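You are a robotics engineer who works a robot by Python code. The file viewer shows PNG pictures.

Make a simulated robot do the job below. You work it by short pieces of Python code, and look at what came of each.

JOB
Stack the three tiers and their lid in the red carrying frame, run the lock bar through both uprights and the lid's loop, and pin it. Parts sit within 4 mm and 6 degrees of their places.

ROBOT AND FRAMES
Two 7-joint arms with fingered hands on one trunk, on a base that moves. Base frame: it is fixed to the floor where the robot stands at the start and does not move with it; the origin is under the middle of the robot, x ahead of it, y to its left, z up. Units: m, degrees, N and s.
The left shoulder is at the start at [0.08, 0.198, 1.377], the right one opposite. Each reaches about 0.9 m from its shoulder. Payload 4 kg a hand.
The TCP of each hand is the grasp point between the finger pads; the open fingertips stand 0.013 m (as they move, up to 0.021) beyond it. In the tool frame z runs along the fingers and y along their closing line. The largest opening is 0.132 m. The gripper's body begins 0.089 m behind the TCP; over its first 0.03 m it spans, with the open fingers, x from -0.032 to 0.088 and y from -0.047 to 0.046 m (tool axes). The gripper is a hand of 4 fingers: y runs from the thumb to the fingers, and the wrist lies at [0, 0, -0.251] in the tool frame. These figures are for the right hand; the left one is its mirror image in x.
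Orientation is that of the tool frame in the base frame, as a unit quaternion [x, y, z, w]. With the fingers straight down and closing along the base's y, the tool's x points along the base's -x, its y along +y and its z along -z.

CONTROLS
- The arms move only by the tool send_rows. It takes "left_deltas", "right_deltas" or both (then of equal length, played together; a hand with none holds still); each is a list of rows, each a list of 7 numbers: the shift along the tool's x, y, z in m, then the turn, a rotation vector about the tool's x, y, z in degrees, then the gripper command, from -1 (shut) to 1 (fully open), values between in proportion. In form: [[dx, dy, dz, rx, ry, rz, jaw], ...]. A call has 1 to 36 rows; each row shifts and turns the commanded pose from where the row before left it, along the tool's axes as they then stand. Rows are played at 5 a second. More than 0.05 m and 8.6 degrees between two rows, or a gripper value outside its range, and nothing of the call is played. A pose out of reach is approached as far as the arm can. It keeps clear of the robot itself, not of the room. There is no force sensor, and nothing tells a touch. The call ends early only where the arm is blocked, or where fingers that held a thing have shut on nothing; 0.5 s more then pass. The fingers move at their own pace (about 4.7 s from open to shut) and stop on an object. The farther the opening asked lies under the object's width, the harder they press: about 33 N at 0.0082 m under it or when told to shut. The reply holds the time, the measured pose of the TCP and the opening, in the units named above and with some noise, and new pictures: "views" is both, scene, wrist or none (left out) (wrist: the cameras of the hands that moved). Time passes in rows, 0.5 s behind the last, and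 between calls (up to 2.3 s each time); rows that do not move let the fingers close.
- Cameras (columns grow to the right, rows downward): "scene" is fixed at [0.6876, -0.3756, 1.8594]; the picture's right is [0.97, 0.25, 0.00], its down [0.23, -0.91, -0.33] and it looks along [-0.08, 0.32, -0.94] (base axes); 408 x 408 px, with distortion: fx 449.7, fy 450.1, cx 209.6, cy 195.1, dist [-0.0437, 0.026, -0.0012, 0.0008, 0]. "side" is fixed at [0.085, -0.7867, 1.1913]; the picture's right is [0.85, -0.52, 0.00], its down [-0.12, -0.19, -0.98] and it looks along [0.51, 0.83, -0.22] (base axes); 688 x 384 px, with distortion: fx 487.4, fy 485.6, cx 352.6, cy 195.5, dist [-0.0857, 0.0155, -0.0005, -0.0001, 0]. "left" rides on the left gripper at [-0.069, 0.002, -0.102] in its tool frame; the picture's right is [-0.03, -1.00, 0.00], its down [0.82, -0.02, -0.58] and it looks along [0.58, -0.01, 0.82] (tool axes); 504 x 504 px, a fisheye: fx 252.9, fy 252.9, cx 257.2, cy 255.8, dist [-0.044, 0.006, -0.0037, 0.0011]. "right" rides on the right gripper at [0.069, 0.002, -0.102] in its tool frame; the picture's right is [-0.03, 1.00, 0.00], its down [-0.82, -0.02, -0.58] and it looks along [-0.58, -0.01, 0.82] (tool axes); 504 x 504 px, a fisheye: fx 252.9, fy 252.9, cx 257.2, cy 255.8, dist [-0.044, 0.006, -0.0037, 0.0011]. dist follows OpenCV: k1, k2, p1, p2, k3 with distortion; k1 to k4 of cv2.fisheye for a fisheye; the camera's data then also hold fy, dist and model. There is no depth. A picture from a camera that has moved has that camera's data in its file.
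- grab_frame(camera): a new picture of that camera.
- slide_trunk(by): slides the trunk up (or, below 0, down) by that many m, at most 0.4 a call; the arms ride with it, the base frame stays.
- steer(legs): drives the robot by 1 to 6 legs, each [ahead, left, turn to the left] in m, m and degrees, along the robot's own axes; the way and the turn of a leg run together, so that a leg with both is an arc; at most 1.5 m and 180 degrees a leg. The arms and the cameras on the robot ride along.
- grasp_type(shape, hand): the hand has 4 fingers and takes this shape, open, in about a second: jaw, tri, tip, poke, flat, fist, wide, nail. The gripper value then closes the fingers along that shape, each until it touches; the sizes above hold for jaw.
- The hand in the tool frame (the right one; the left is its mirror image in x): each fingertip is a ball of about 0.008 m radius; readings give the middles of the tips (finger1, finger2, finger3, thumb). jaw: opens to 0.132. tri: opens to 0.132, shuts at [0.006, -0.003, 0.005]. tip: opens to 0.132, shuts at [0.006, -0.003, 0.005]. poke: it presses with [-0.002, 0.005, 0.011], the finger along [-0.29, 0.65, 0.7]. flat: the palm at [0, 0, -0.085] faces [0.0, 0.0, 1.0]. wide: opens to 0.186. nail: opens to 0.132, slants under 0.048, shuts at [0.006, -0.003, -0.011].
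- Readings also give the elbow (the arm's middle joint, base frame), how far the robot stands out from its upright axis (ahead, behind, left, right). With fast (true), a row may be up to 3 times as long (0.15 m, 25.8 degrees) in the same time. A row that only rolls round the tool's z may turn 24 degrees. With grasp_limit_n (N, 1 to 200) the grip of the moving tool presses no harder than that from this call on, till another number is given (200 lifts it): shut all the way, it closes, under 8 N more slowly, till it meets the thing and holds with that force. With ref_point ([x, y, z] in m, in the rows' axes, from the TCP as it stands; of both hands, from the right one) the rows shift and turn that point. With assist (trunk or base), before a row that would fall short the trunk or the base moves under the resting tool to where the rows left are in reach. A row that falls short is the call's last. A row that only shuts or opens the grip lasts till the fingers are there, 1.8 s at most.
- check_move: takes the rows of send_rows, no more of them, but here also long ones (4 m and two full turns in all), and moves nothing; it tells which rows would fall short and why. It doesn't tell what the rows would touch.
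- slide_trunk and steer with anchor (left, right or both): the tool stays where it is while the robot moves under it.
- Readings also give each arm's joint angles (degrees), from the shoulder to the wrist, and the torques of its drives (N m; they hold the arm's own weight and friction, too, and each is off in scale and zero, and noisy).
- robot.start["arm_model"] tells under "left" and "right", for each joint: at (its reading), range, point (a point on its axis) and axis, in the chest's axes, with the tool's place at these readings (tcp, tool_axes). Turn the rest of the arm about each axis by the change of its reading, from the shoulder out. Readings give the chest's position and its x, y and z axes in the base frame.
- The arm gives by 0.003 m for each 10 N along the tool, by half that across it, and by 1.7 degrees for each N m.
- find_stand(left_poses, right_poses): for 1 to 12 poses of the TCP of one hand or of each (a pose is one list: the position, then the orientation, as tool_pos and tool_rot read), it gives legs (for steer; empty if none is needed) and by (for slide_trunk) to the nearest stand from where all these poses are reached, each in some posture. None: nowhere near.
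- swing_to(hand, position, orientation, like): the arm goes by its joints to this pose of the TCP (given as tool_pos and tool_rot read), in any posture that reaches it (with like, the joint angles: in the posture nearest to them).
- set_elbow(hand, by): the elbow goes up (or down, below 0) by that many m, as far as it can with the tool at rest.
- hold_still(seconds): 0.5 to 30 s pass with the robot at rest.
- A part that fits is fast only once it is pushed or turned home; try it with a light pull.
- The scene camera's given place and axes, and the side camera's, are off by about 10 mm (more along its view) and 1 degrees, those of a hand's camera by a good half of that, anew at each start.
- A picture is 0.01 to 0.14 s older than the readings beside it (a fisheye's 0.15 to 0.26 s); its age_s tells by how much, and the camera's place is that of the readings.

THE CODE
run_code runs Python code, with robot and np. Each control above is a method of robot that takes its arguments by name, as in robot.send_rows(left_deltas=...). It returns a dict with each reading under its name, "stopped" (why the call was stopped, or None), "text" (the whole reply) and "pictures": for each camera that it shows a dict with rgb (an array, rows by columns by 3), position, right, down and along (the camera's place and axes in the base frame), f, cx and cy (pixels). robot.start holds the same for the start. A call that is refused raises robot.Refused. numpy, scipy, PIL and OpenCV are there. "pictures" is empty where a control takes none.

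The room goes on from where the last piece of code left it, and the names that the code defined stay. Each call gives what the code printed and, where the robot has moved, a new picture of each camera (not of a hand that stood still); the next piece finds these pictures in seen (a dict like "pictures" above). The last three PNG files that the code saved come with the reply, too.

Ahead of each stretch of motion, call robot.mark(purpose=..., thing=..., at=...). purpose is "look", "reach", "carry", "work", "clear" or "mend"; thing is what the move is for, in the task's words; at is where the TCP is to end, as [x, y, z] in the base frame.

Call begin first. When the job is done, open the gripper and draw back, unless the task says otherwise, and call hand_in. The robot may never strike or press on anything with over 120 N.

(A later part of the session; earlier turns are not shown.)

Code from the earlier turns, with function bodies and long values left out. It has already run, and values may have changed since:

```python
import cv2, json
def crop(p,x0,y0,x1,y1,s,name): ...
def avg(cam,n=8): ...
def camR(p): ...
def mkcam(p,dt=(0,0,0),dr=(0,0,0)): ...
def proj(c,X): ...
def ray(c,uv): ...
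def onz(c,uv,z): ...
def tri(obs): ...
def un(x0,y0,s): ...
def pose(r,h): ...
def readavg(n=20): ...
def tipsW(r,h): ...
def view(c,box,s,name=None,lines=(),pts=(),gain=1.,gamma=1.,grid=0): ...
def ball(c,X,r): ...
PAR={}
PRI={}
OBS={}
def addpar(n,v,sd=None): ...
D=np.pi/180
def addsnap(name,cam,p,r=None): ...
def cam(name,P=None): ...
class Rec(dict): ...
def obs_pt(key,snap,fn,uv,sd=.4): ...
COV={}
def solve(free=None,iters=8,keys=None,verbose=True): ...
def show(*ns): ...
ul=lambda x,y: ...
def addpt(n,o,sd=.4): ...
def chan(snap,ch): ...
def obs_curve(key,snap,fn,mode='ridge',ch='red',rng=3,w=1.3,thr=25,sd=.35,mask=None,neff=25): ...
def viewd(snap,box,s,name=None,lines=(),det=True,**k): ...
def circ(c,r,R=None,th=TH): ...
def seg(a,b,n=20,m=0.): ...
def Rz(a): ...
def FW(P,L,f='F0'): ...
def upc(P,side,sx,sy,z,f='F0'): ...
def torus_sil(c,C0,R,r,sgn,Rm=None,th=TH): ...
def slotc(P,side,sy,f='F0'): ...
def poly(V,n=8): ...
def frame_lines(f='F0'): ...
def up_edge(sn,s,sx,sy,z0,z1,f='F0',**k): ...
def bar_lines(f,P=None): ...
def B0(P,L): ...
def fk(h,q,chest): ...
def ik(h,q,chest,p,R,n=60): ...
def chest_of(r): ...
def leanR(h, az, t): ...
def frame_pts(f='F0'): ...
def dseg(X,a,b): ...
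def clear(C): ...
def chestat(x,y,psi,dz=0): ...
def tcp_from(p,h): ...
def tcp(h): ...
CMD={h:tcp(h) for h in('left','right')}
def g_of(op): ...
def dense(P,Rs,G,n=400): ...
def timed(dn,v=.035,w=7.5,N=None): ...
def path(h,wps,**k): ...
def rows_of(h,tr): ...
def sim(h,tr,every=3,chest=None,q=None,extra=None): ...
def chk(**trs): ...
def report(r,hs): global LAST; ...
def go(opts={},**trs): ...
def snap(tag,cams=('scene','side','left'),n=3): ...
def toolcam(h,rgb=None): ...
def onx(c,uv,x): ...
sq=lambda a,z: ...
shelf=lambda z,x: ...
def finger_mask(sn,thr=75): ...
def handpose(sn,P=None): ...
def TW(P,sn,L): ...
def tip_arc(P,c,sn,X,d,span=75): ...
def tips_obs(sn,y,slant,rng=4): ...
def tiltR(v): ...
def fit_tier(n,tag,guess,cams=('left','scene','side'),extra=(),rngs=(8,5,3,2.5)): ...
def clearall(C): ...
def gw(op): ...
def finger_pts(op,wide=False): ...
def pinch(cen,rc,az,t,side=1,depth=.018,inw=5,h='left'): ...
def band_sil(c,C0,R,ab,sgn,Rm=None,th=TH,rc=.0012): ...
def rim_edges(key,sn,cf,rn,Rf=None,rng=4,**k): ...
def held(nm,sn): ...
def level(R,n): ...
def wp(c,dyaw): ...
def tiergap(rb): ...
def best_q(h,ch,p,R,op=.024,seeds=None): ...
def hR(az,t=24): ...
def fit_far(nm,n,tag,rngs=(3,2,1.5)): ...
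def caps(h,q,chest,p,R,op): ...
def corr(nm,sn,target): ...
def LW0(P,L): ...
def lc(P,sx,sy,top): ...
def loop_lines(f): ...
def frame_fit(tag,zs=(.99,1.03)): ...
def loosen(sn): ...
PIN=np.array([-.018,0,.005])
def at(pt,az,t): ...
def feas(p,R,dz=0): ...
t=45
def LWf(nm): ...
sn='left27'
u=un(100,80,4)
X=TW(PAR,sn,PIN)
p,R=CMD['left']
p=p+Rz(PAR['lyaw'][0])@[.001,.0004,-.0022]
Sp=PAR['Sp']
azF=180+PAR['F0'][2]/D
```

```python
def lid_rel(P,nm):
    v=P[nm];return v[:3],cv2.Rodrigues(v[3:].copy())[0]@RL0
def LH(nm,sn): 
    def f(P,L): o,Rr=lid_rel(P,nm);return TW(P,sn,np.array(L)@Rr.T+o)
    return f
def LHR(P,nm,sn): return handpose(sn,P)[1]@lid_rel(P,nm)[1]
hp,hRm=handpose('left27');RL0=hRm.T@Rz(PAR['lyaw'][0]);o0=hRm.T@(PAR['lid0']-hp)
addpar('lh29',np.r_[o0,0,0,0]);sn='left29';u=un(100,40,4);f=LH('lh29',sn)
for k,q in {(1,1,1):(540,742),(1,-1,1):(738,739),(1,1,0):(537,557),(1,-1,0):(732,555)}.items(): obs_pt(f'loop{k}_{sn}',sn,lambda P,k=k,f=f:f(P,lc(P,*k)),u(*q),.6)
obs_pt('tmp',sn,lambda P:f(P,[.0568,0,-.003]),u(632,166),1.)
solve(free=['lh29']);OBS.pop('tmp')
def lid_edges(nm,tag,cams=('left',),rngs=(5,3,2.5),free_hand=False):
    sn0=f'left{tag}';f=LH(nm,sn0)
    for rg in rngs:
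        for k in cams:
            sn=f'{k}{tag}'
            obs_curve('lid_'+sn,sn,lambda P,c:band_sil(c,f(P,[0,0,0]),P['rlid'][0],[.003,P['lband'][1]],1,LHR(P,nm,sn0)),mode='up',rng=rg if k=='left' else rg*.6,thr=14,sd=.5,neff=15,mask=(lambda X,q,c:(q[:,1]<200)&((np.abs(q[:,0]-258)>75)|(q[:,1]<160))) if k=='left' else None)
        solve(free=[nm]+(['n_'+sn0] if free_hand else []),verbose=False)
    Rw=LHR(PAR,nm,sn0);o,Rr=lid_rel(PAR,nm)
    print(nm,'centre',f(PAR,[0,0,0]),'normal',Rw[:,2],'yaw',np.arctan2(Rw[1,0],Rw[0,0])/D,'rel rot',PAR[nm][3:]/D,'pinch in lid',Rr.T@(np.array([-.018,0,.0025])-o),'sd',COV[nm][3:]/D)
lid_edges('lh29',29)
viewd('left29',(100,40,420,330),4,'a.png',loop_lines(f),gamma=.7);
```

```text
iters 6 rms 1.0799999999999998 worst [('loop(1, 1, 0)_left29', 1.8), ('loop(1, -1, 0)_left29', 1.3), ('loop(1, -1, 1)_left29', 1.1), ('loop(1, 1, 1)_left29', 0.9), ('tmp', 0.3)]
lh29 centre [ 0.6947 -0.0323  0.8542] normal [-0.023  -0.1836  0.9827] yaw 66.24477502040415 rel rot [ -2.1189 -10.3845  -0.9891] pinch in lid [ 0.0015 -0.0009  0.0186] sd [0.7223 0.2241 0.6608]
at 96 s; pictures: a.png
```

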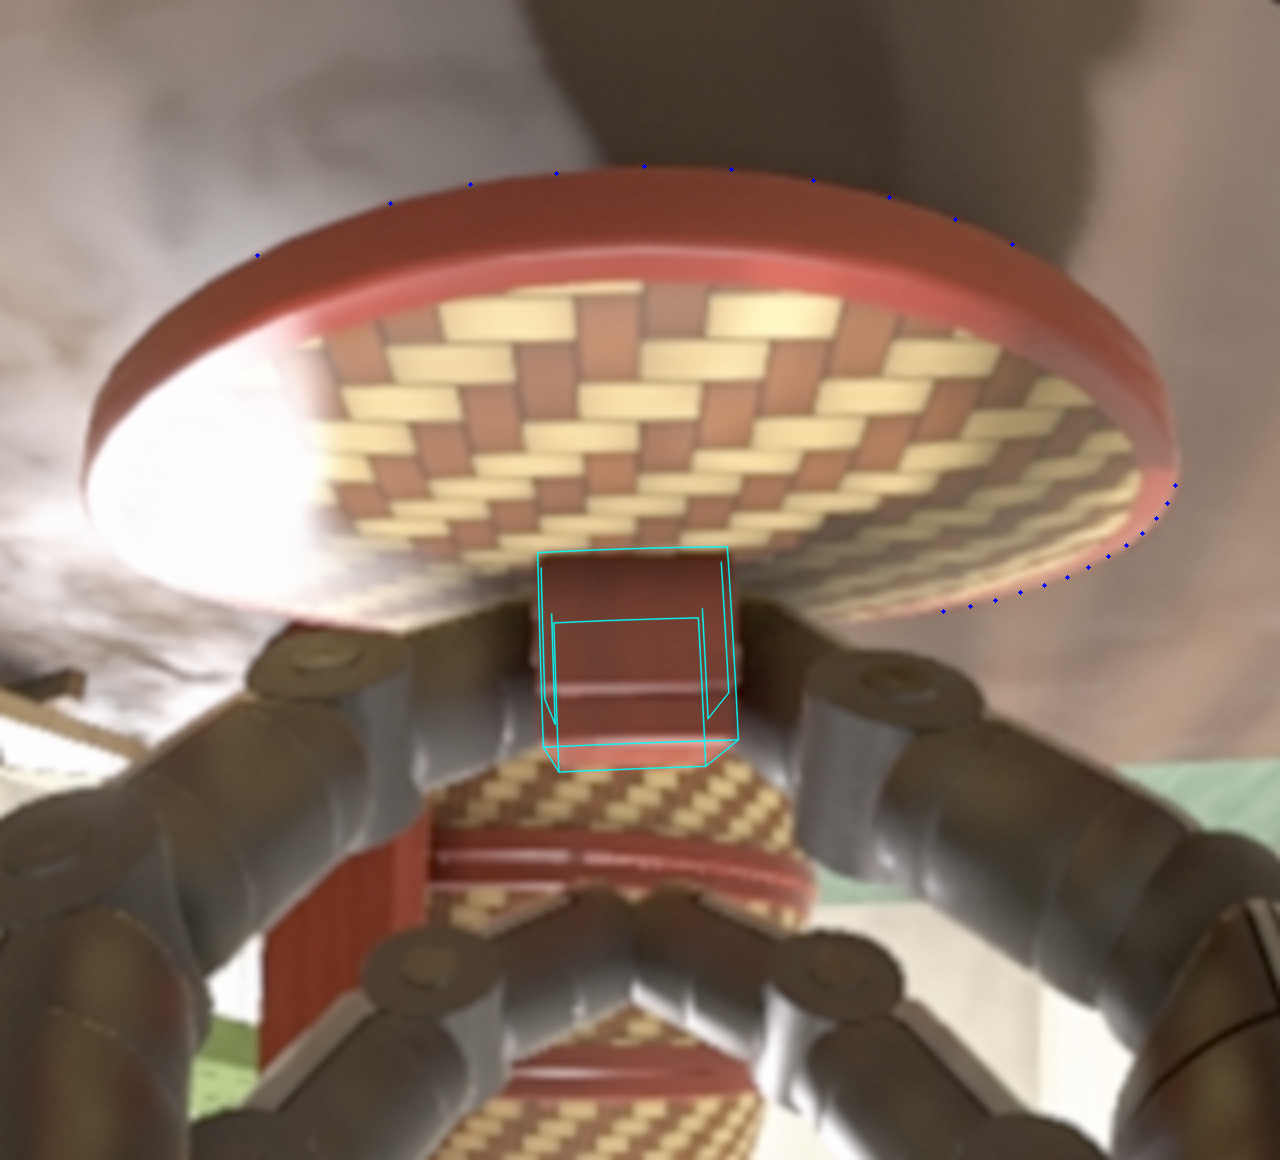

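```python
W2=[at([.66,.0,.93],85,45),at([.59,.012,.97],120,45),at([.518,-.055,.992],155,48),at([.503,-.15,1.002],172,54),at([.535,-.192,1.003],azF,55.4)]
tl=path('left',W2,v=.028,w=7);sim('left',tl,2)
tx=robot.check_move(left_deltas=rows_of('left',tl+[(*at([.606,-.195,.982],azF,56),-1.)]))['text'];print(tx)
if 'every row' in tx:
    r=go(left=tl);snap(30);loosen('left30')
    addpar('lh30',PAR['lh29']);f=LH('lh30','left30')
    viewd('left30',(60,40,460,440),3,'a.png',loop_lines(f)+frame_lines(),gamma=.7);viewd('side30',(330,170,520,280),8,'b.png',loop_lines(f),gamma=.7)
```

```text
0 [ 0.688 -0.04   0.893] [ 11  12  41  61 158 162 -65] 0.0 f0 0.054 ymax 0.237 elb z 0.98 
2 [ 0.672 -0.018  0.928] [ 15  -1  56  65 160 161 -55] 0.0 f0 0.061 ymax 0.237 elb z 0.98 
4 [ 0.648 -0.005  0.956] [ 17  -7  52  87 161 162 -39] 0.0 f0 0.064 ymax 0.239 elb z 0.96 
6 [0.623 0.001 0.973] [ 17 -11  45 108 161 158 -21] 0.0 f0 0.067 ymax 0.239 elb z 0.93 
8 [0.597 0.004 0.985] [ 14 -18  43 123 158 153  -4] 0.0 f0 0.069 ymax 0.239 elb z 0.92 
10 [ 0.568 -0.006  0.995] [  3 -23  39 138 149 145  16] 0.0 f0 0.063 ymax 0.252 elb z 0.91 
12 [ 0.539 -0.035  1.004] [-23 -29  41 142 125 136  41] 0.0 f0 0.054 ymax 0.29 elb z 0.92 
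14 [ 0.521 -0.072  1.011] [-50 -29  48 132  93 139  57] 0.0 f0 0.052 ymax 0.311 elb z 0.92 
16 [ 0.511 -0.124  1.018] [-63 -21  51 117  74 142  66] 0.0 f0 0.061 ymax 0.295 elb z 0.93 
18 [ 0.522 -0.174  1.02 ] [-65  -8  48 102  67 142  74] 0.0 f0 0.074 ymax 0.262 elb z 0.95 
20 [ 0.541 -0.192  1.021] [-63  -3  46  97  69 139  78] 0.0 f0 0.059 ymax 0.245 elb z 0.95 
every row is in reach
left fingertips at the last pose, as now bent (base frame): [[0.602, -0.201, 0.986], [0.624, -0.202, 1.014], [0.625, -0.193, 1.014], [0.603, -0.191, 0.984]]
t 100.6 stopped None chest [0.1362, -0.0017, 1.2236]
left tcp [ 0.5403 -0.1925  1.021 ] err mm [-0.8 -0.3  0.3] deg [-0.17  0.05 -0.15] read [0.5375, -0.1945, 1.0219] open 0.002 
 q [-63.5, -5.9, 50.1, 94.0, 71.5, 136.8, 81.5] tau [1.04, 9.34, 9.28, 4.87, -0.56, -0.94, 0.06] 
 tips [[-0.0174, 0.0051, 0.0019], [0.018, 0.0064, 0.0045], [0.0185, -0.0053, 0.0043], [-0.0193, -0.0061, 0.0027]]
at 101 s; pictures: scene, left, side, a.png, b.png
```

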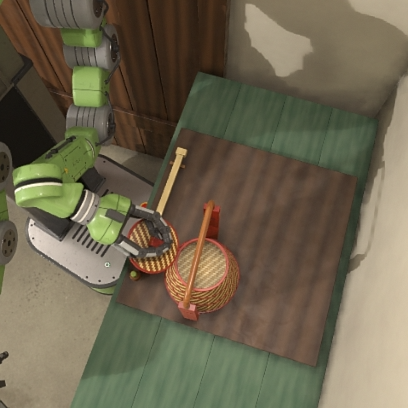

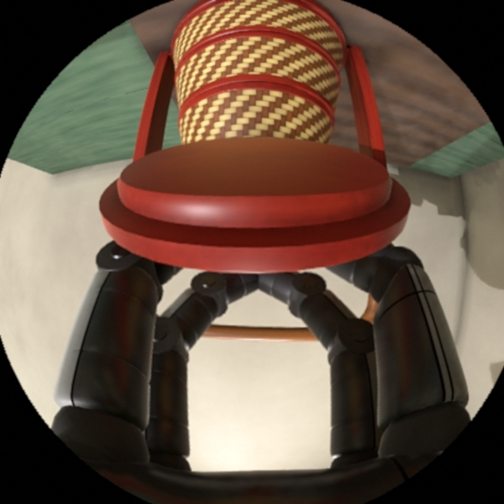

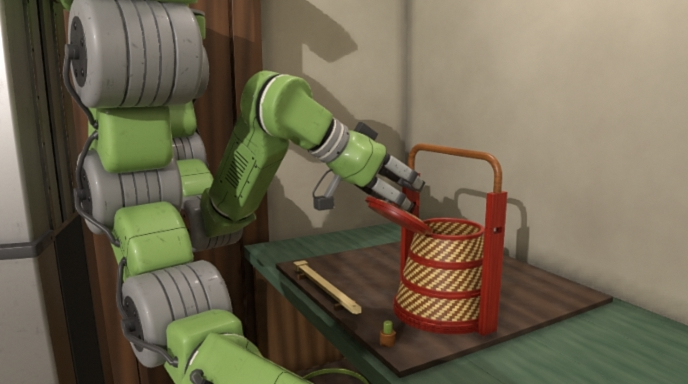

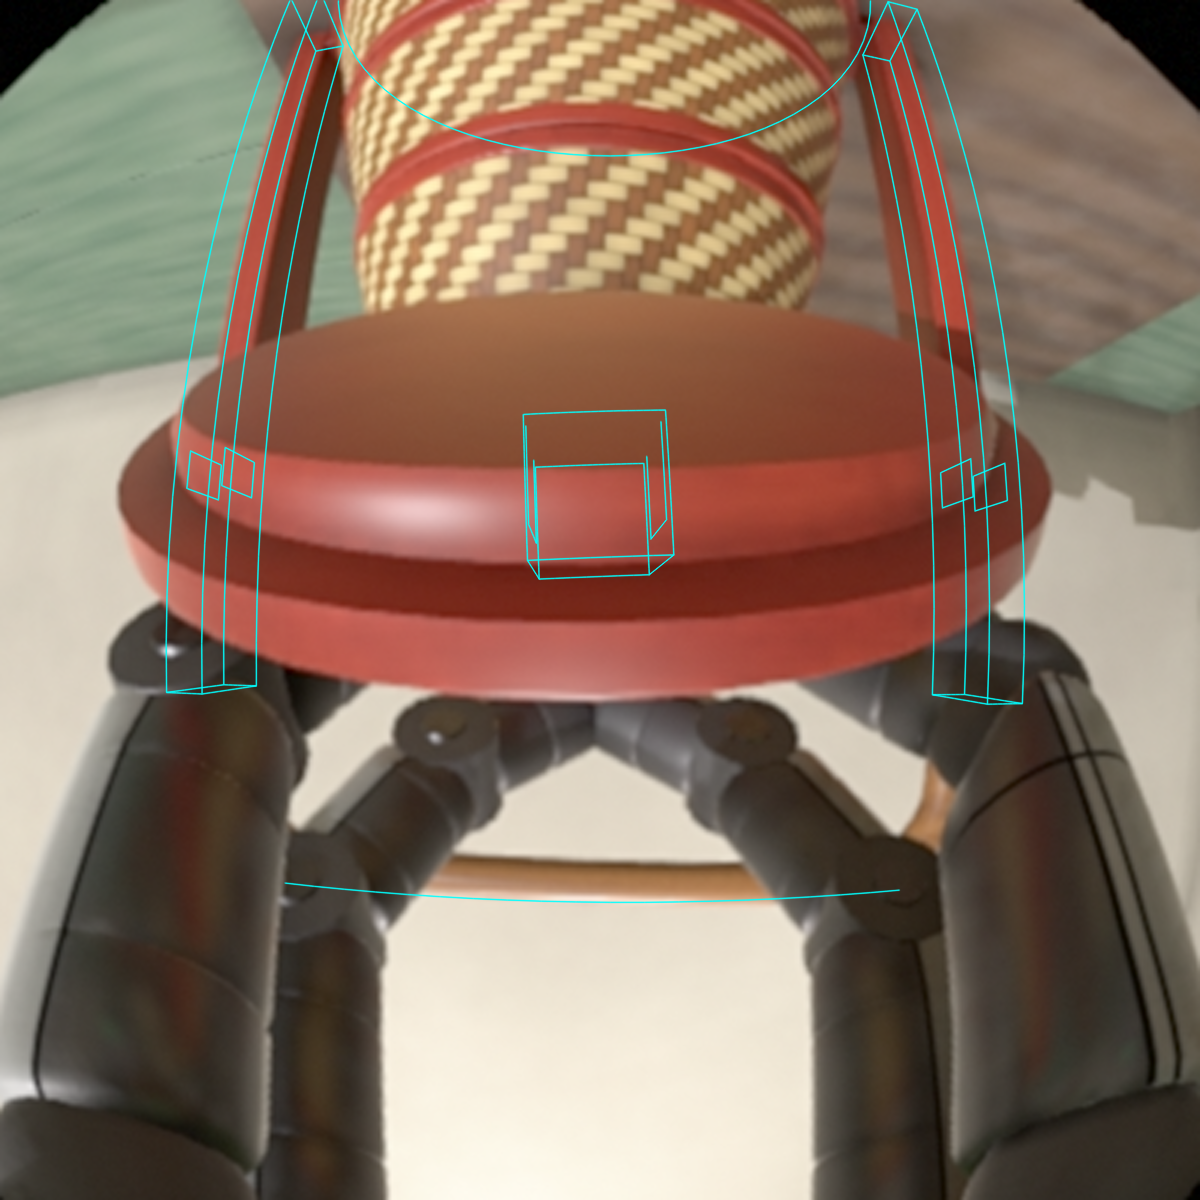

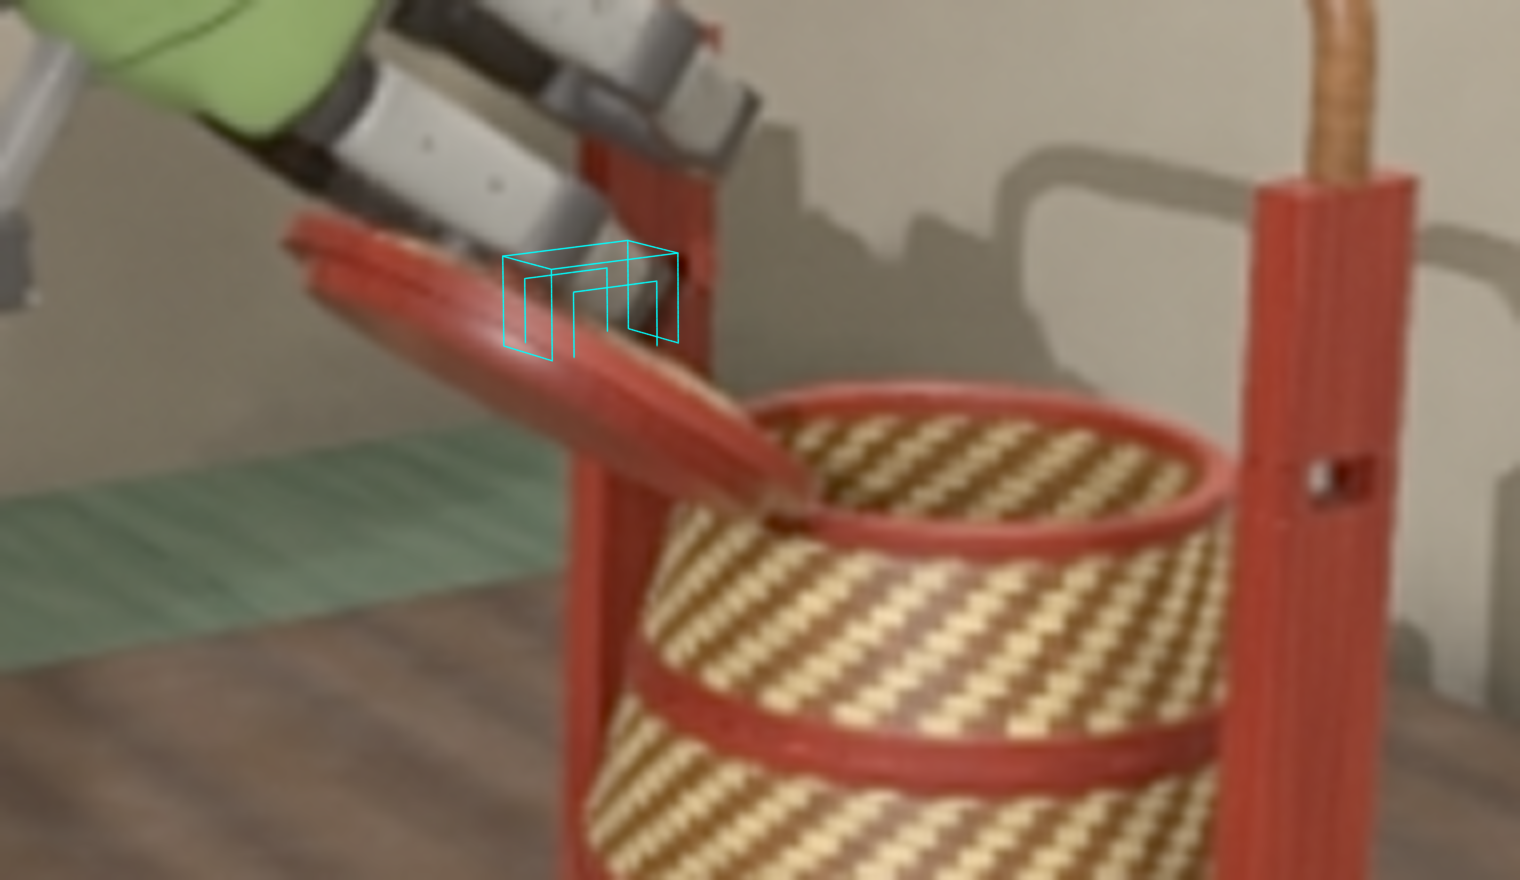

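```python
g1=tri([(cam('scene30'),(186,305.5)),(cam('side30'),un(330,170,8)(1338,180))]);print(g1)
addpar('F1',[.622,-.205,-.01]);addpar('S_30',[.622,-.205,.958,0,0])
view(cam('scene30'),(110,185,260,335),8,'a.png',frame_lines('F1'));view(cam('side30'),(350,130,530,350),6,'b.png',frame_lines('F1'),gamma=.7);
```

```text
(array([ 0.6227, -0.2997,  1.0361]), [array([0.1, 0.3]), array([-0.4, -0.1])])
at 101 s; pictures: a.png, b.png
```

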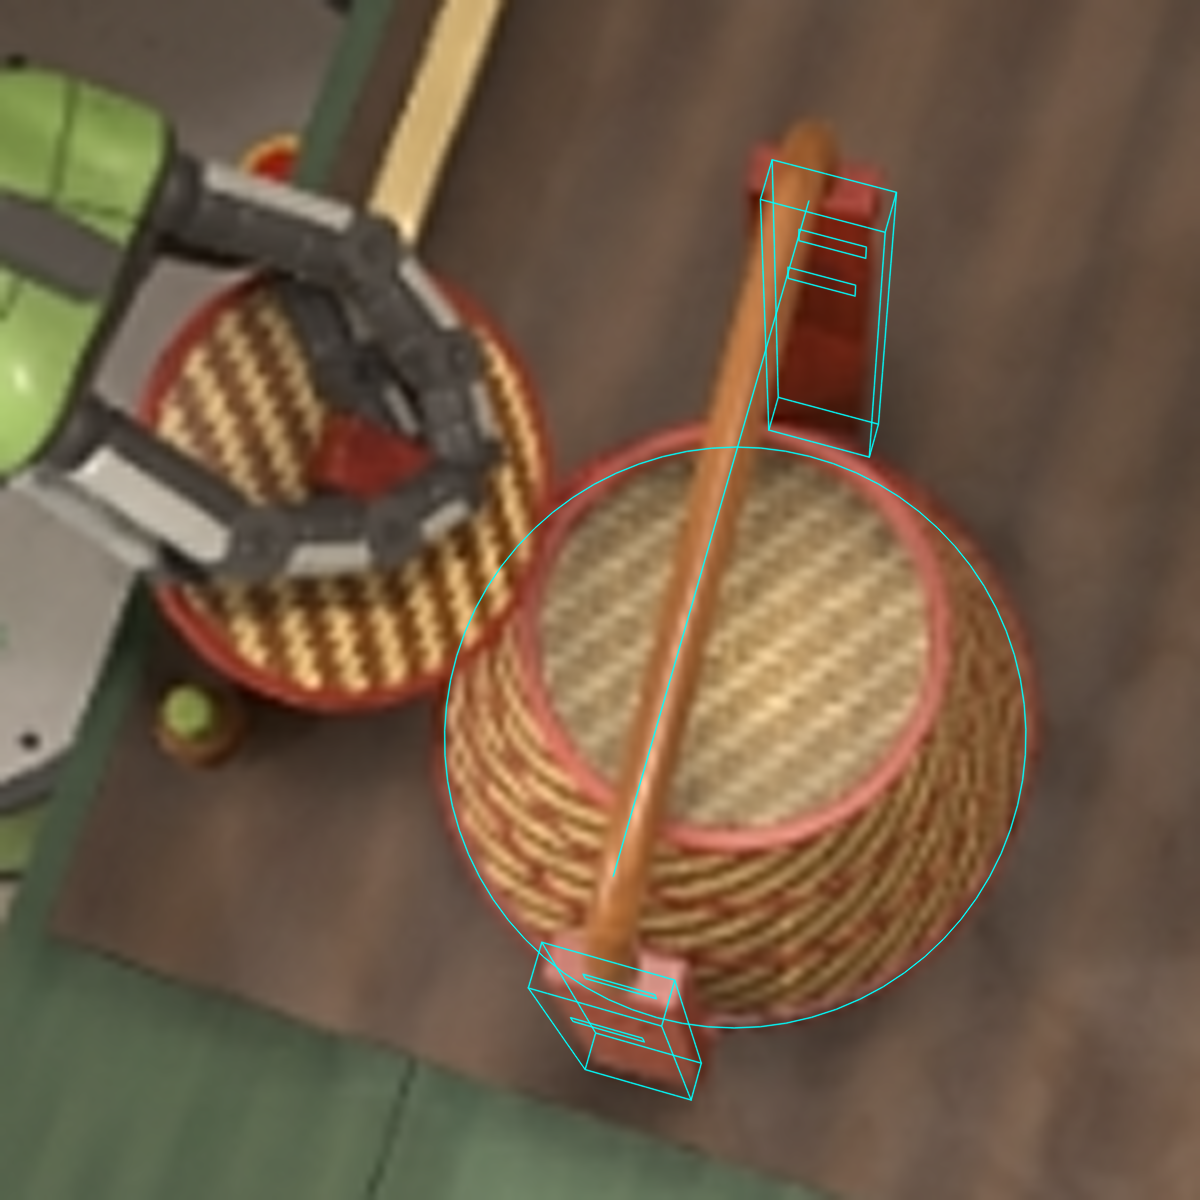

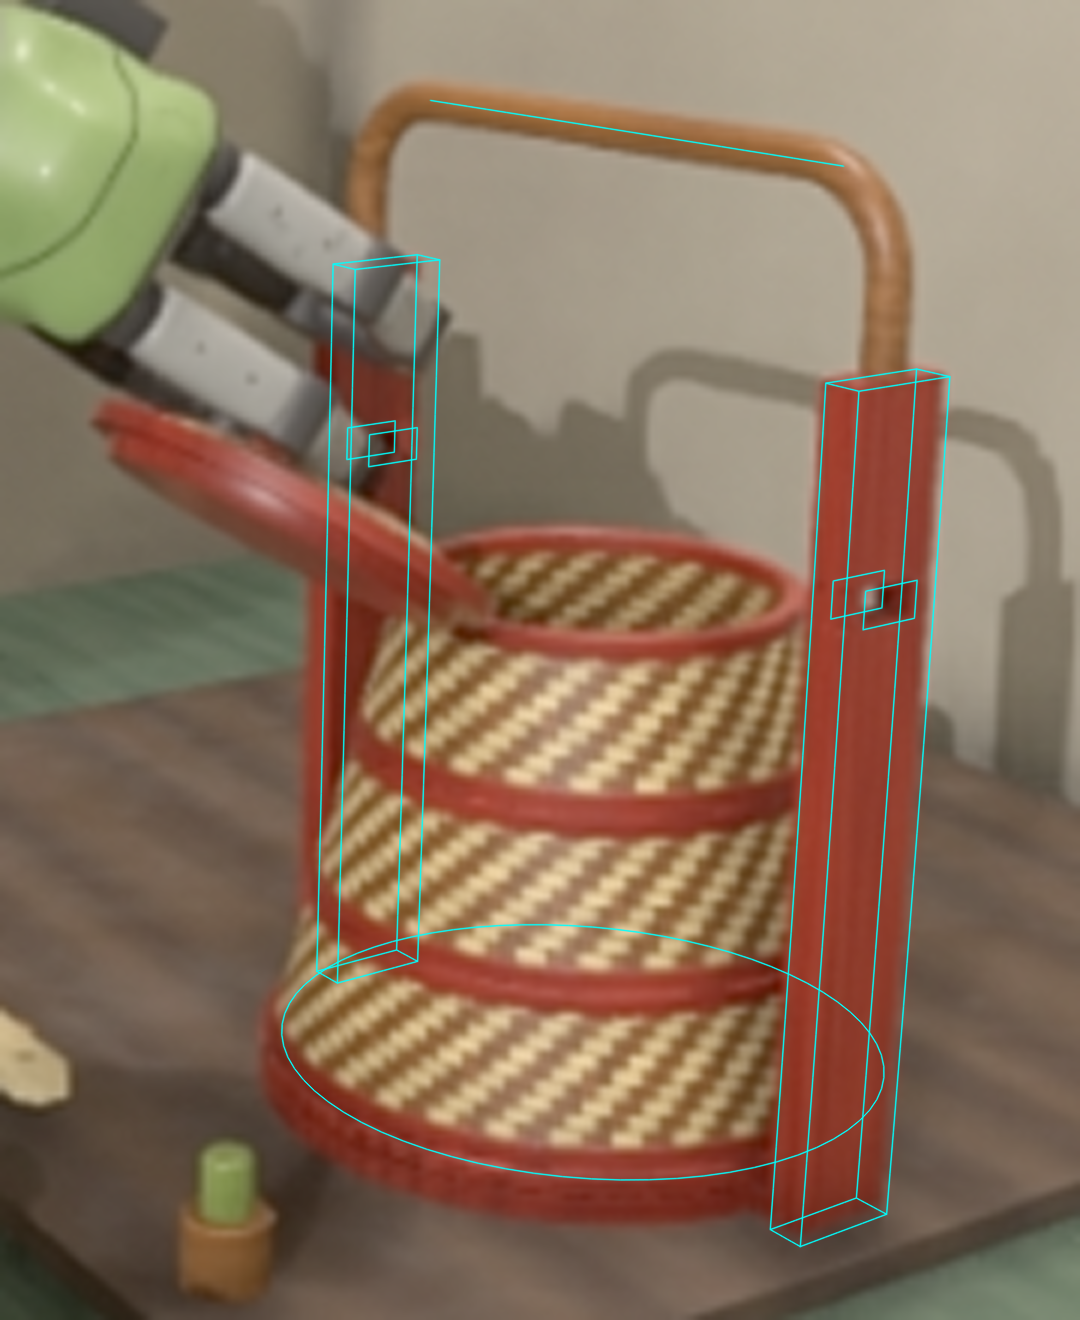

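```python
PAR['F1'][:]=[.620,-.2015,.025]
def frame_obs(tag,nm,rng=2.5,left_side=(.87,.94),keep=True):
    k=dict(rng=rng,thr=12,f=nm)
    up_edge(f'side{tag}',-1,-1,1,.99,1.03,**k);up_edge(f'side{tag}',-1,1,-1,.84,1.03,**k)
    up_edge(f'side{tag}',1,-1,1,*left_side,**k);up_edge(f'side{tag}',1,1,-1,.955,.995 if tag==30 else 1.03,**k)
    up_edge(f'scene{tag}',1,1,1,.85,1.02,**k);up_edge(f'scene{tag}',-1,-1,-1,.83,1.02,**k)
    obs_curve(f'upbot_scene{tag}',f'scene{tag}',lambda P,c:seg(upc(P,-1,-1,-1,P['zb'][0],nm),upc(P,-1,1,-1,P['zb'][0],nm),10,.15),mode='edge',rng=rng,thr=10,neff=4)
    obs_curve(f'trayb_side{tag}',f'side{tag}',lambda P,c:circ(FW(P,[0,0,P['zb'][0]],nm),P['trayd'][0]+P['trayd'][2],th=np.linspace(160*D,250*D,40)),mode='edge',neff=10,rng=rng,thr=12)
    obs_curve(f'tray_scene{tag}',f'scene{tag}',lambda P,c:torus_sil(c,FW(P,[0,0,P['trayd'][1]],nm),P['trayd'][0],P['rb'][0],1,th=np.r_[np.linspace(-50*D,50*D,30),np.linspace(170*D,245*D,25)]),mode='up',neff=10,rng=rng*.6,thr=12)
for rg in(3,2.2,2): frame_obs(30,'F1',rg);solve(free=['F1'],verbose=False)
show('F1','F0');fit_far('S_30','S',30,(4,2.5,1.5))
def tier_low(nm,n,sn,rng=3):
    v=cam(sn)['t']-PAR[nm][:3];az=np.arctan2(v[1],v[0])
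    return obs_curve(f'rimlow{n}_{sn}',sn,lambda P,c:band_sil(c,P[nm][:3],P['r'+n][0],P['band'],1,th=np.linspace(az-70*D,az+70*D,60)),mode='up',rng=rng,thr=25,sd=.5,neff=15)
addpar('M_30',[.621,-.202,.9126],[.01,.01,.0002]);addpar('L_30',[.621,-.202,.8672],[.01,.01,.0002]);sn='left30'
for rg in(6,4,3):
    for s in(-1,1):
        up_edge(sn,s,-1,s,.83,.915,rng=rg,thr=15,sd=.5,f='F1');up_edge(sn,s,1,-s,.85,.915,rng=rg,thr=15,sd=.5,f='F1')
    for n in'ML':
        tier_low(n+'_30',n,sn,rg*.7);tier_low(n+'_30',n,'side30',1.5)
    solve(free=['F1','n_left30','M_30','L_30'],verbose=False)
show('F1','M_30','L_30','n_left30')
Ls=frame_lines('F1')
viewd('left30',(100,0,420,200),5,'a.png',Ls,gamma=.7);viewd('side30',(350,130,530,350),6,'b.png',Ls,gamma=.7);
viewd('scene30',(110,185,260,335),8,'c.png',Ls);
```

```text
F1 [ 0.6208 -0.2017  0.0243] +- [0.0001 0.0001 0.0014]
F0 [ 0.6065 -0.1953 -0.0438] +- [0.0002 0.0003 0.0013]
S_30 [ 0.6233 -0.2024  0.9578] [-0.1863 -0.2297]
F1 [ 0.6208 -0.2017  0.0242] +- [0.0001 0.0001 0.0014]
M_30 [ 0.6227 -0.2019  0.9125] +- [0.0004 0.0003 0.0002]
L_30 [ 0.622  -0.2022  0.8672] +- [0.0003 0.0003 0.0002]
n_left30 [-0.0014  0.0007 -0.0011 -0.0008 -0.0037 -0.0053] +- [0.0009 0.0006 0.0006 0.0037 0.0036 0.0032]
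at 101 s; pictures: a.png, b.png, c.png
```

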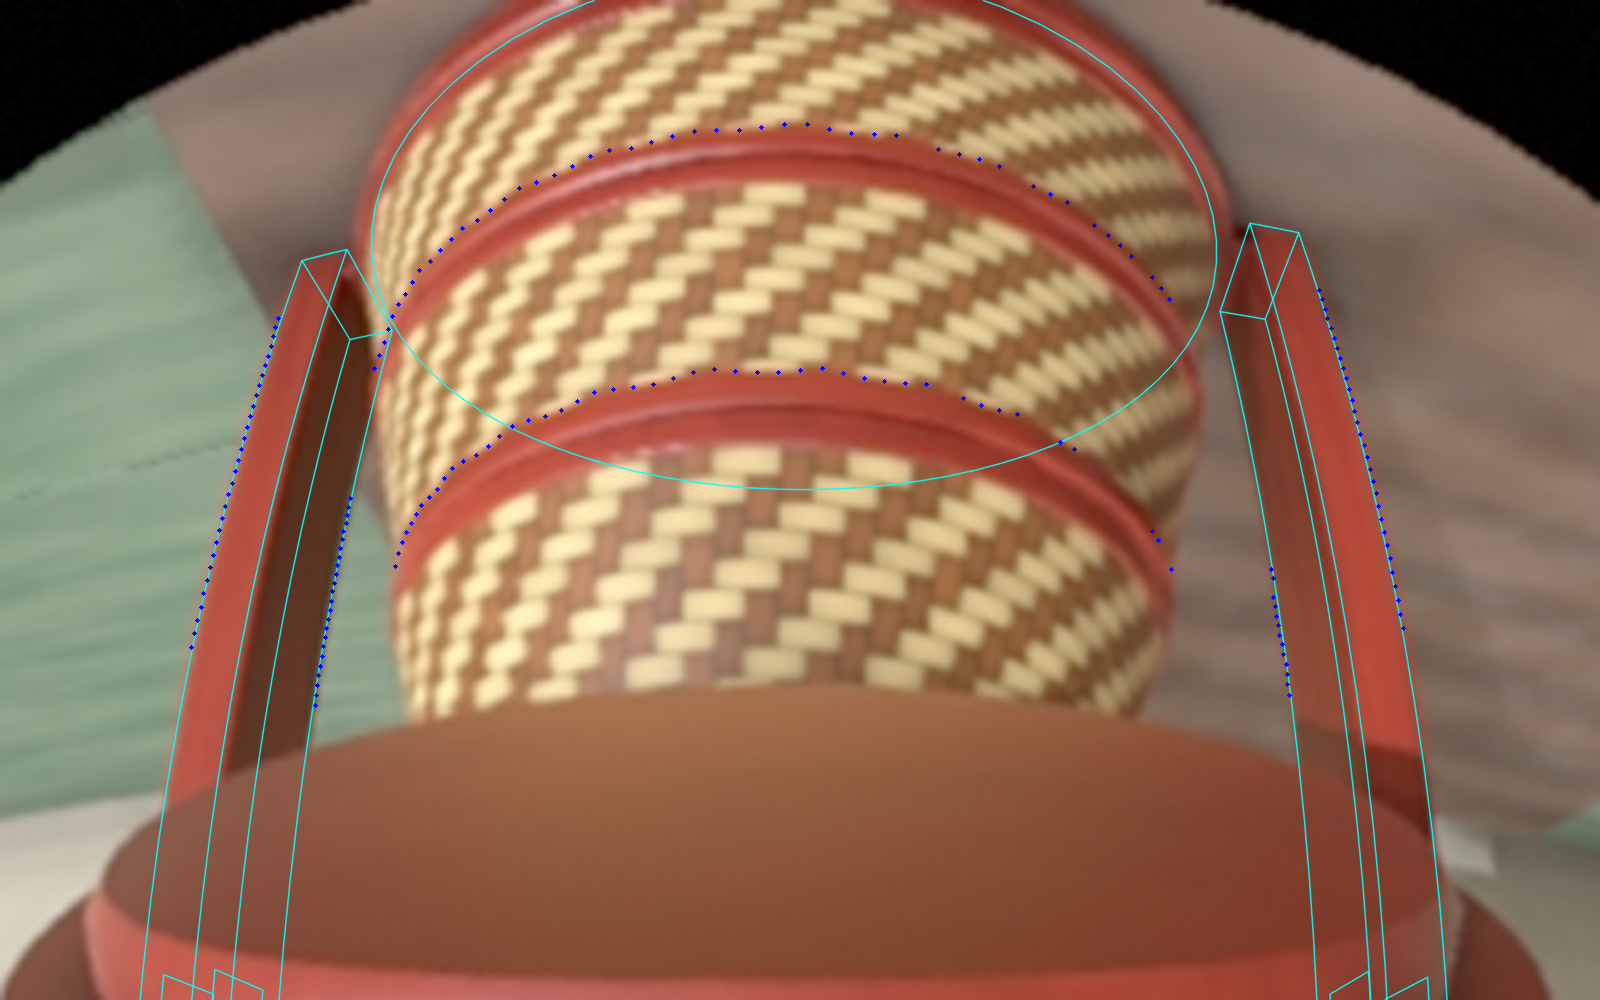

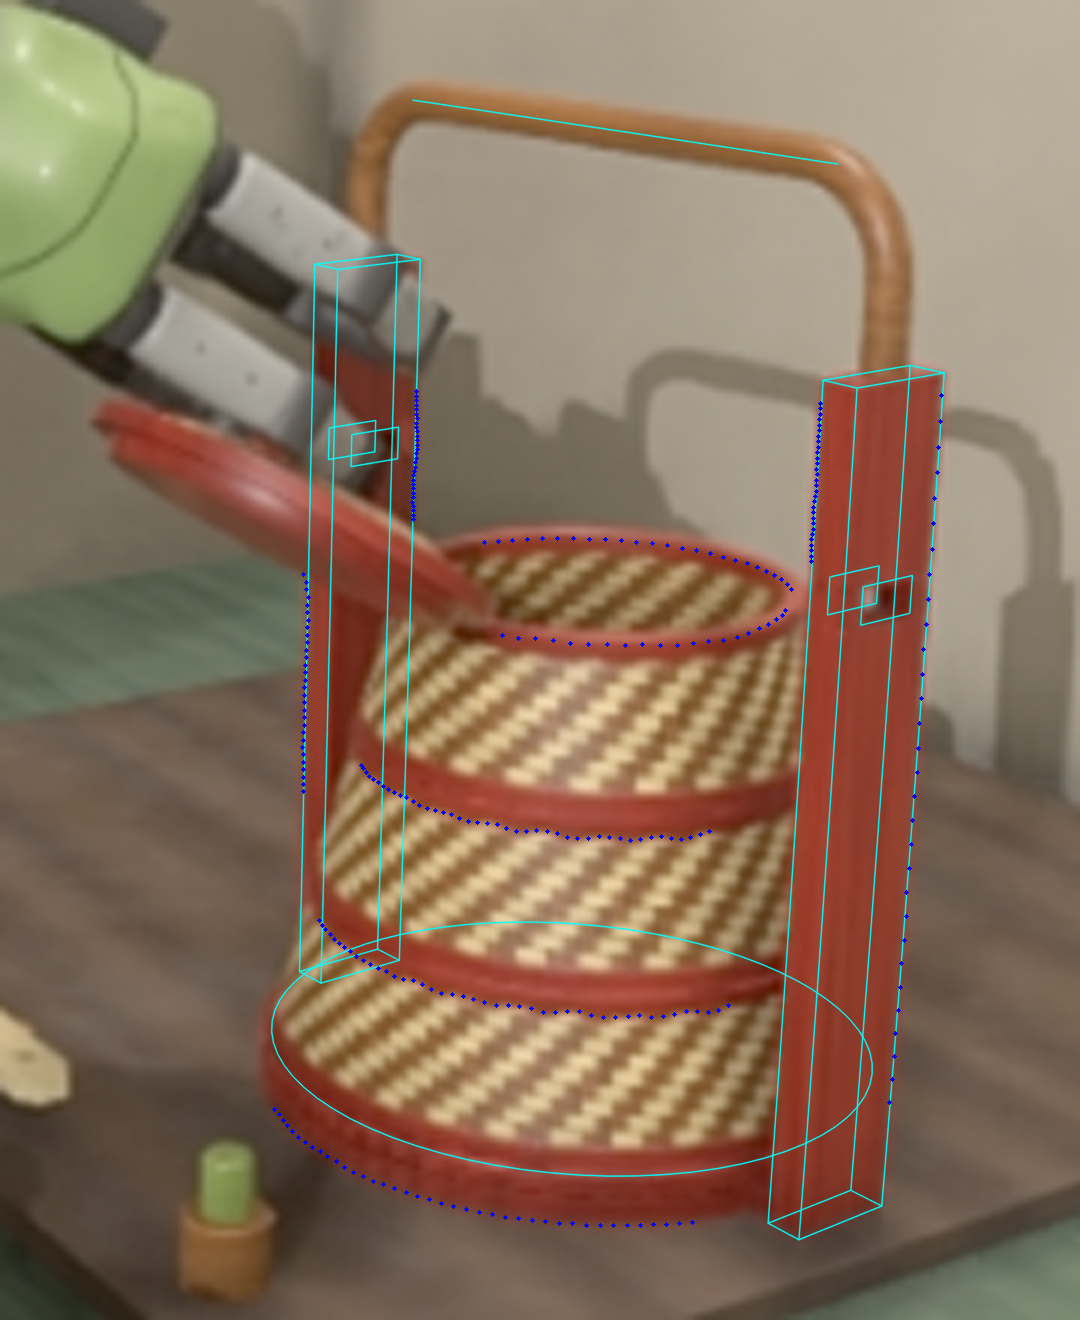

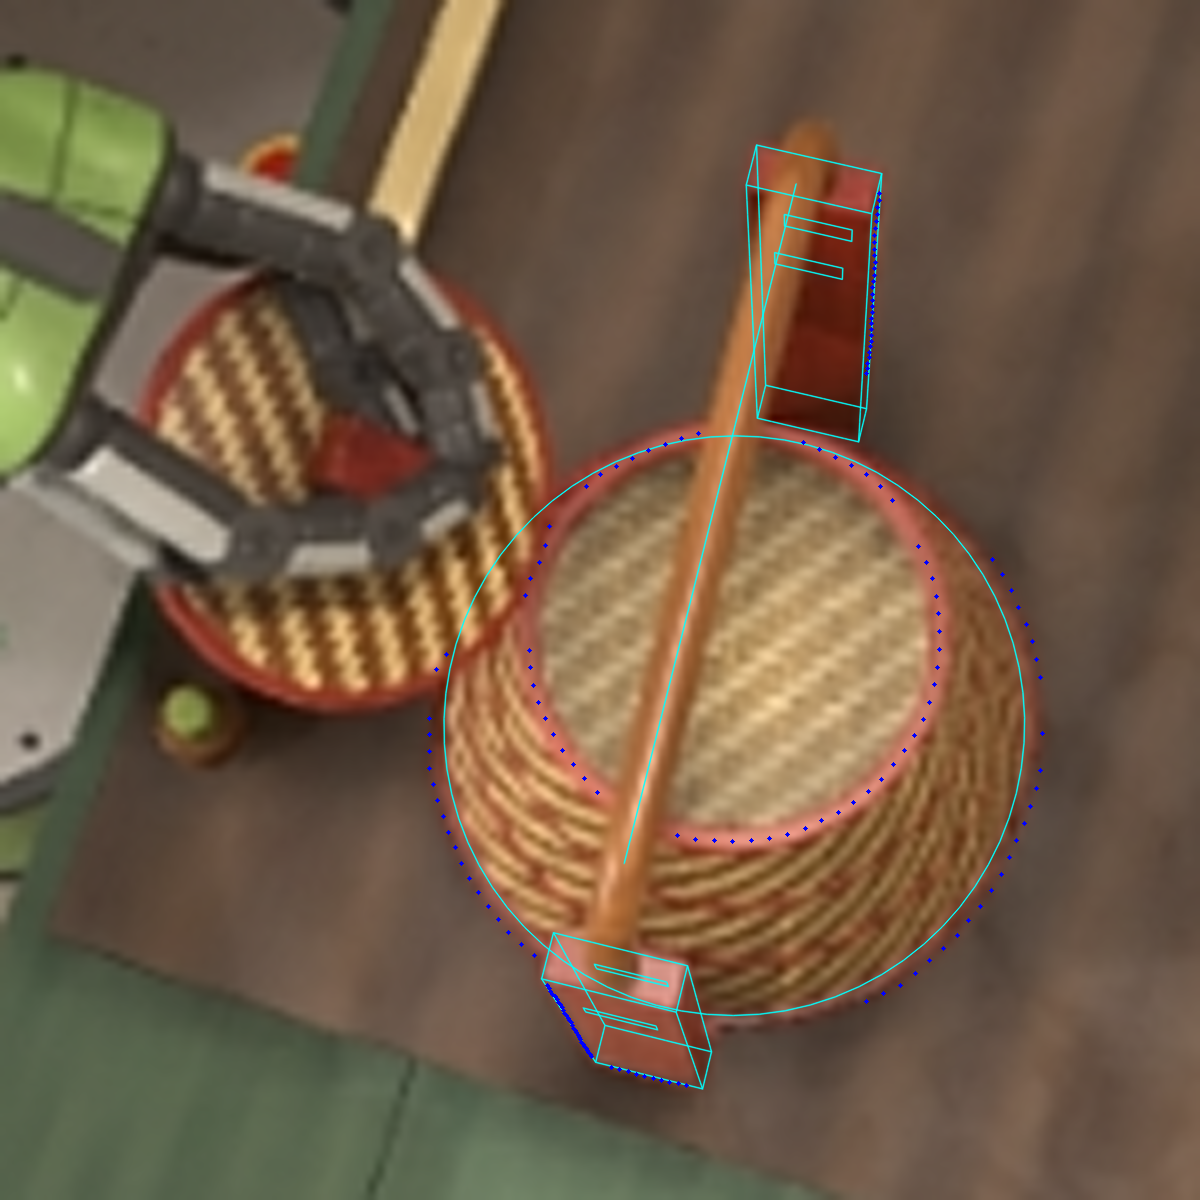

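```python
hp,hRm=handpose('left30');rv=np.array([0,-43*D,0]);Rr=cv2.Rodrigues(rv)[0]@RL0
PAR['lh30'][:]=np.r_[np.array([-.018,0,.0025])-Rr@[0,0,.016],rv]
addpar('plug',[.047,-.010]);f=LH('lh30','left30');u=un(60,40,3)
def obs_circ_pts(key,sn,fn,uvs,sd=.6):
    uvs=np.array(uvs)
    def g(P):
        c=cam(sn,P);q=proj(c,fn(P,c));o=[]
        for x in uvs:
            i=np.argmin(np.linalg.norm(q[:-1]+q[1:]-2*x,axis=1));t=q[i+1]-q[i];t/=np.linalg.norm(t)+1e-12;d=x-q[i];o.append((t[0]*d[1]-t[1]*d[0])/sd)
        return np.array(o)
    OBS[key]=g
T2=np.linspace(0,2*np.pi,241)
obs_circ_pts('plug30','left30',lambda P,c:f(P,circ([0,0,P['plug'][1]],P['plug'][0],th=T2)),[u(*q) for q in[(590,292),(380,311),(240,355),(181,410),(260,451),(420,464),(590,466),(800,462),(950,441),(986,405),(915,338),(780,305)]])
obs_circ_pts('band30','left30',lambda P,c:f(P,circ([0,0,-P['lband'][1]],P['rlid'][0]+.003,th=T2)),[u(*q) for q in[(150,438),(118,490),(160,548),(300,596),(590,620),(880,598),(1010,548),(1052,485),(1020,428)]])
obs_circ_pts('bandt30','left30',lambda P,c:band_sil(c,f(P,[0,0,0]),P['rlid'][0],[.003,P['lband'][1]],1,LHR(P,'lh30','left30'),th=T2),[u(*q) for q in[(230,638),(400,685),(590,699),(780,684),(950,631)]])
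PRI['plug']=(np.array([.047,-.0103]),np.array([.005,.0007]));PRI['lh30']=(PAR['lh30'].copy(),np.array([.01,.01,.01,.03,.3,.03]))
solve(free=['lh30','plug'],iters=30)
for rg in(3,2):
    obs_curve('lid_scene30','scene30',lambda P,c:band_sil(c,f(P,[0,0,0]),P['rlid'][0],[.003,P['lband'][1]],1,LHR(P,'lh30','left30')),mode='up',rng=rg,thr=18,sd=.4)
    solve(free=['lh30','plug','n_left30'])
def lid_show(nm,sn0):
    Rw=LHR(PAR,nm,sn0);o,Rr=lid_rel(PAR,nm)
    print(nm,'centre',LH(nm,sn0)(PAR,[0,0,0]),'normal',Rw[:,2],'yaw',np.arctan2(Rw[1,0],Rw[0,0])/D,'rel rot',PAR[nm][3:]/D,'pinch in lid',Rr.T@(np.array([-.018,0,.0025])-o),'sd',COV[nm][3:]/D,'n in tool',Rr[:,2])
lid_show('lh30','left30');show('plug');print(handpose('left30')[0]-CMD['left'][0])
def lid_lines(f): P=PAR;return [f(P,circ([0,0,P['plug'][1]],P['plug'][0])),f(P,circ([0,0,-.0033],.0569)),f(P,circ([0,0,.0033],.0565))]+loop_lines(f)
Ls=lid_lines(f)
viewd('left30',(60,100,460,320),4,'a.png',Ls,gamma=.7);viewd('side30',(330,170,520,280),8,'b.png',Ls,gamma=.7,det=False);viewd('scene30',(110,200,210,290),10,'c.png',Ls,det=False);
```

```text
iters 7 rms 21.400000000000002 worst [('bandt30', 61.7), ('plug30', 1.4), ('band30', 1.1)]
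iters 4 rms 6.81 worst [('bandt30', 61.5), ('plug30', 1.6), ('lid_scene30', 1.6), ('band30', 1.3), ('up11-1_left30', 0.6), ('rimlowM_left30', 0.5), ('rimlowL_left30', 0.4), ('up1-11_left30', 0.3)]
iters 7 rms 6.76 worst [('bandt30', 61.3), ('plug30', 1.6), ('band30', 1.3), ('lid_scene30', 1.3), ('up11-1_left30', 0.6), ('rimlowM_left30', 0.5), ('rimlowL_left30', 0.4), ('up1-11_left30', 0.3)]
lh30 centre [ 0.5221 -0.1966  0.9931] normal [ 0.5439 -0.0132  0.839 ] yaw 173.62334182193575 rel rot [ -2.512  -43.2772   1.4585] pinch in lid [-0.0003 -0.0022  0.0152] sd [1.4902 0.1432 0.6408] n in tool [ 0.9996 -0.0089 -0.0274]
plug [ 0.0485 -0.0094] +- [0.0002 0.0001]
[-0.0021 -0.0027  0.0012]
at 101 s; pictures: a.png, b.png, c.png
```

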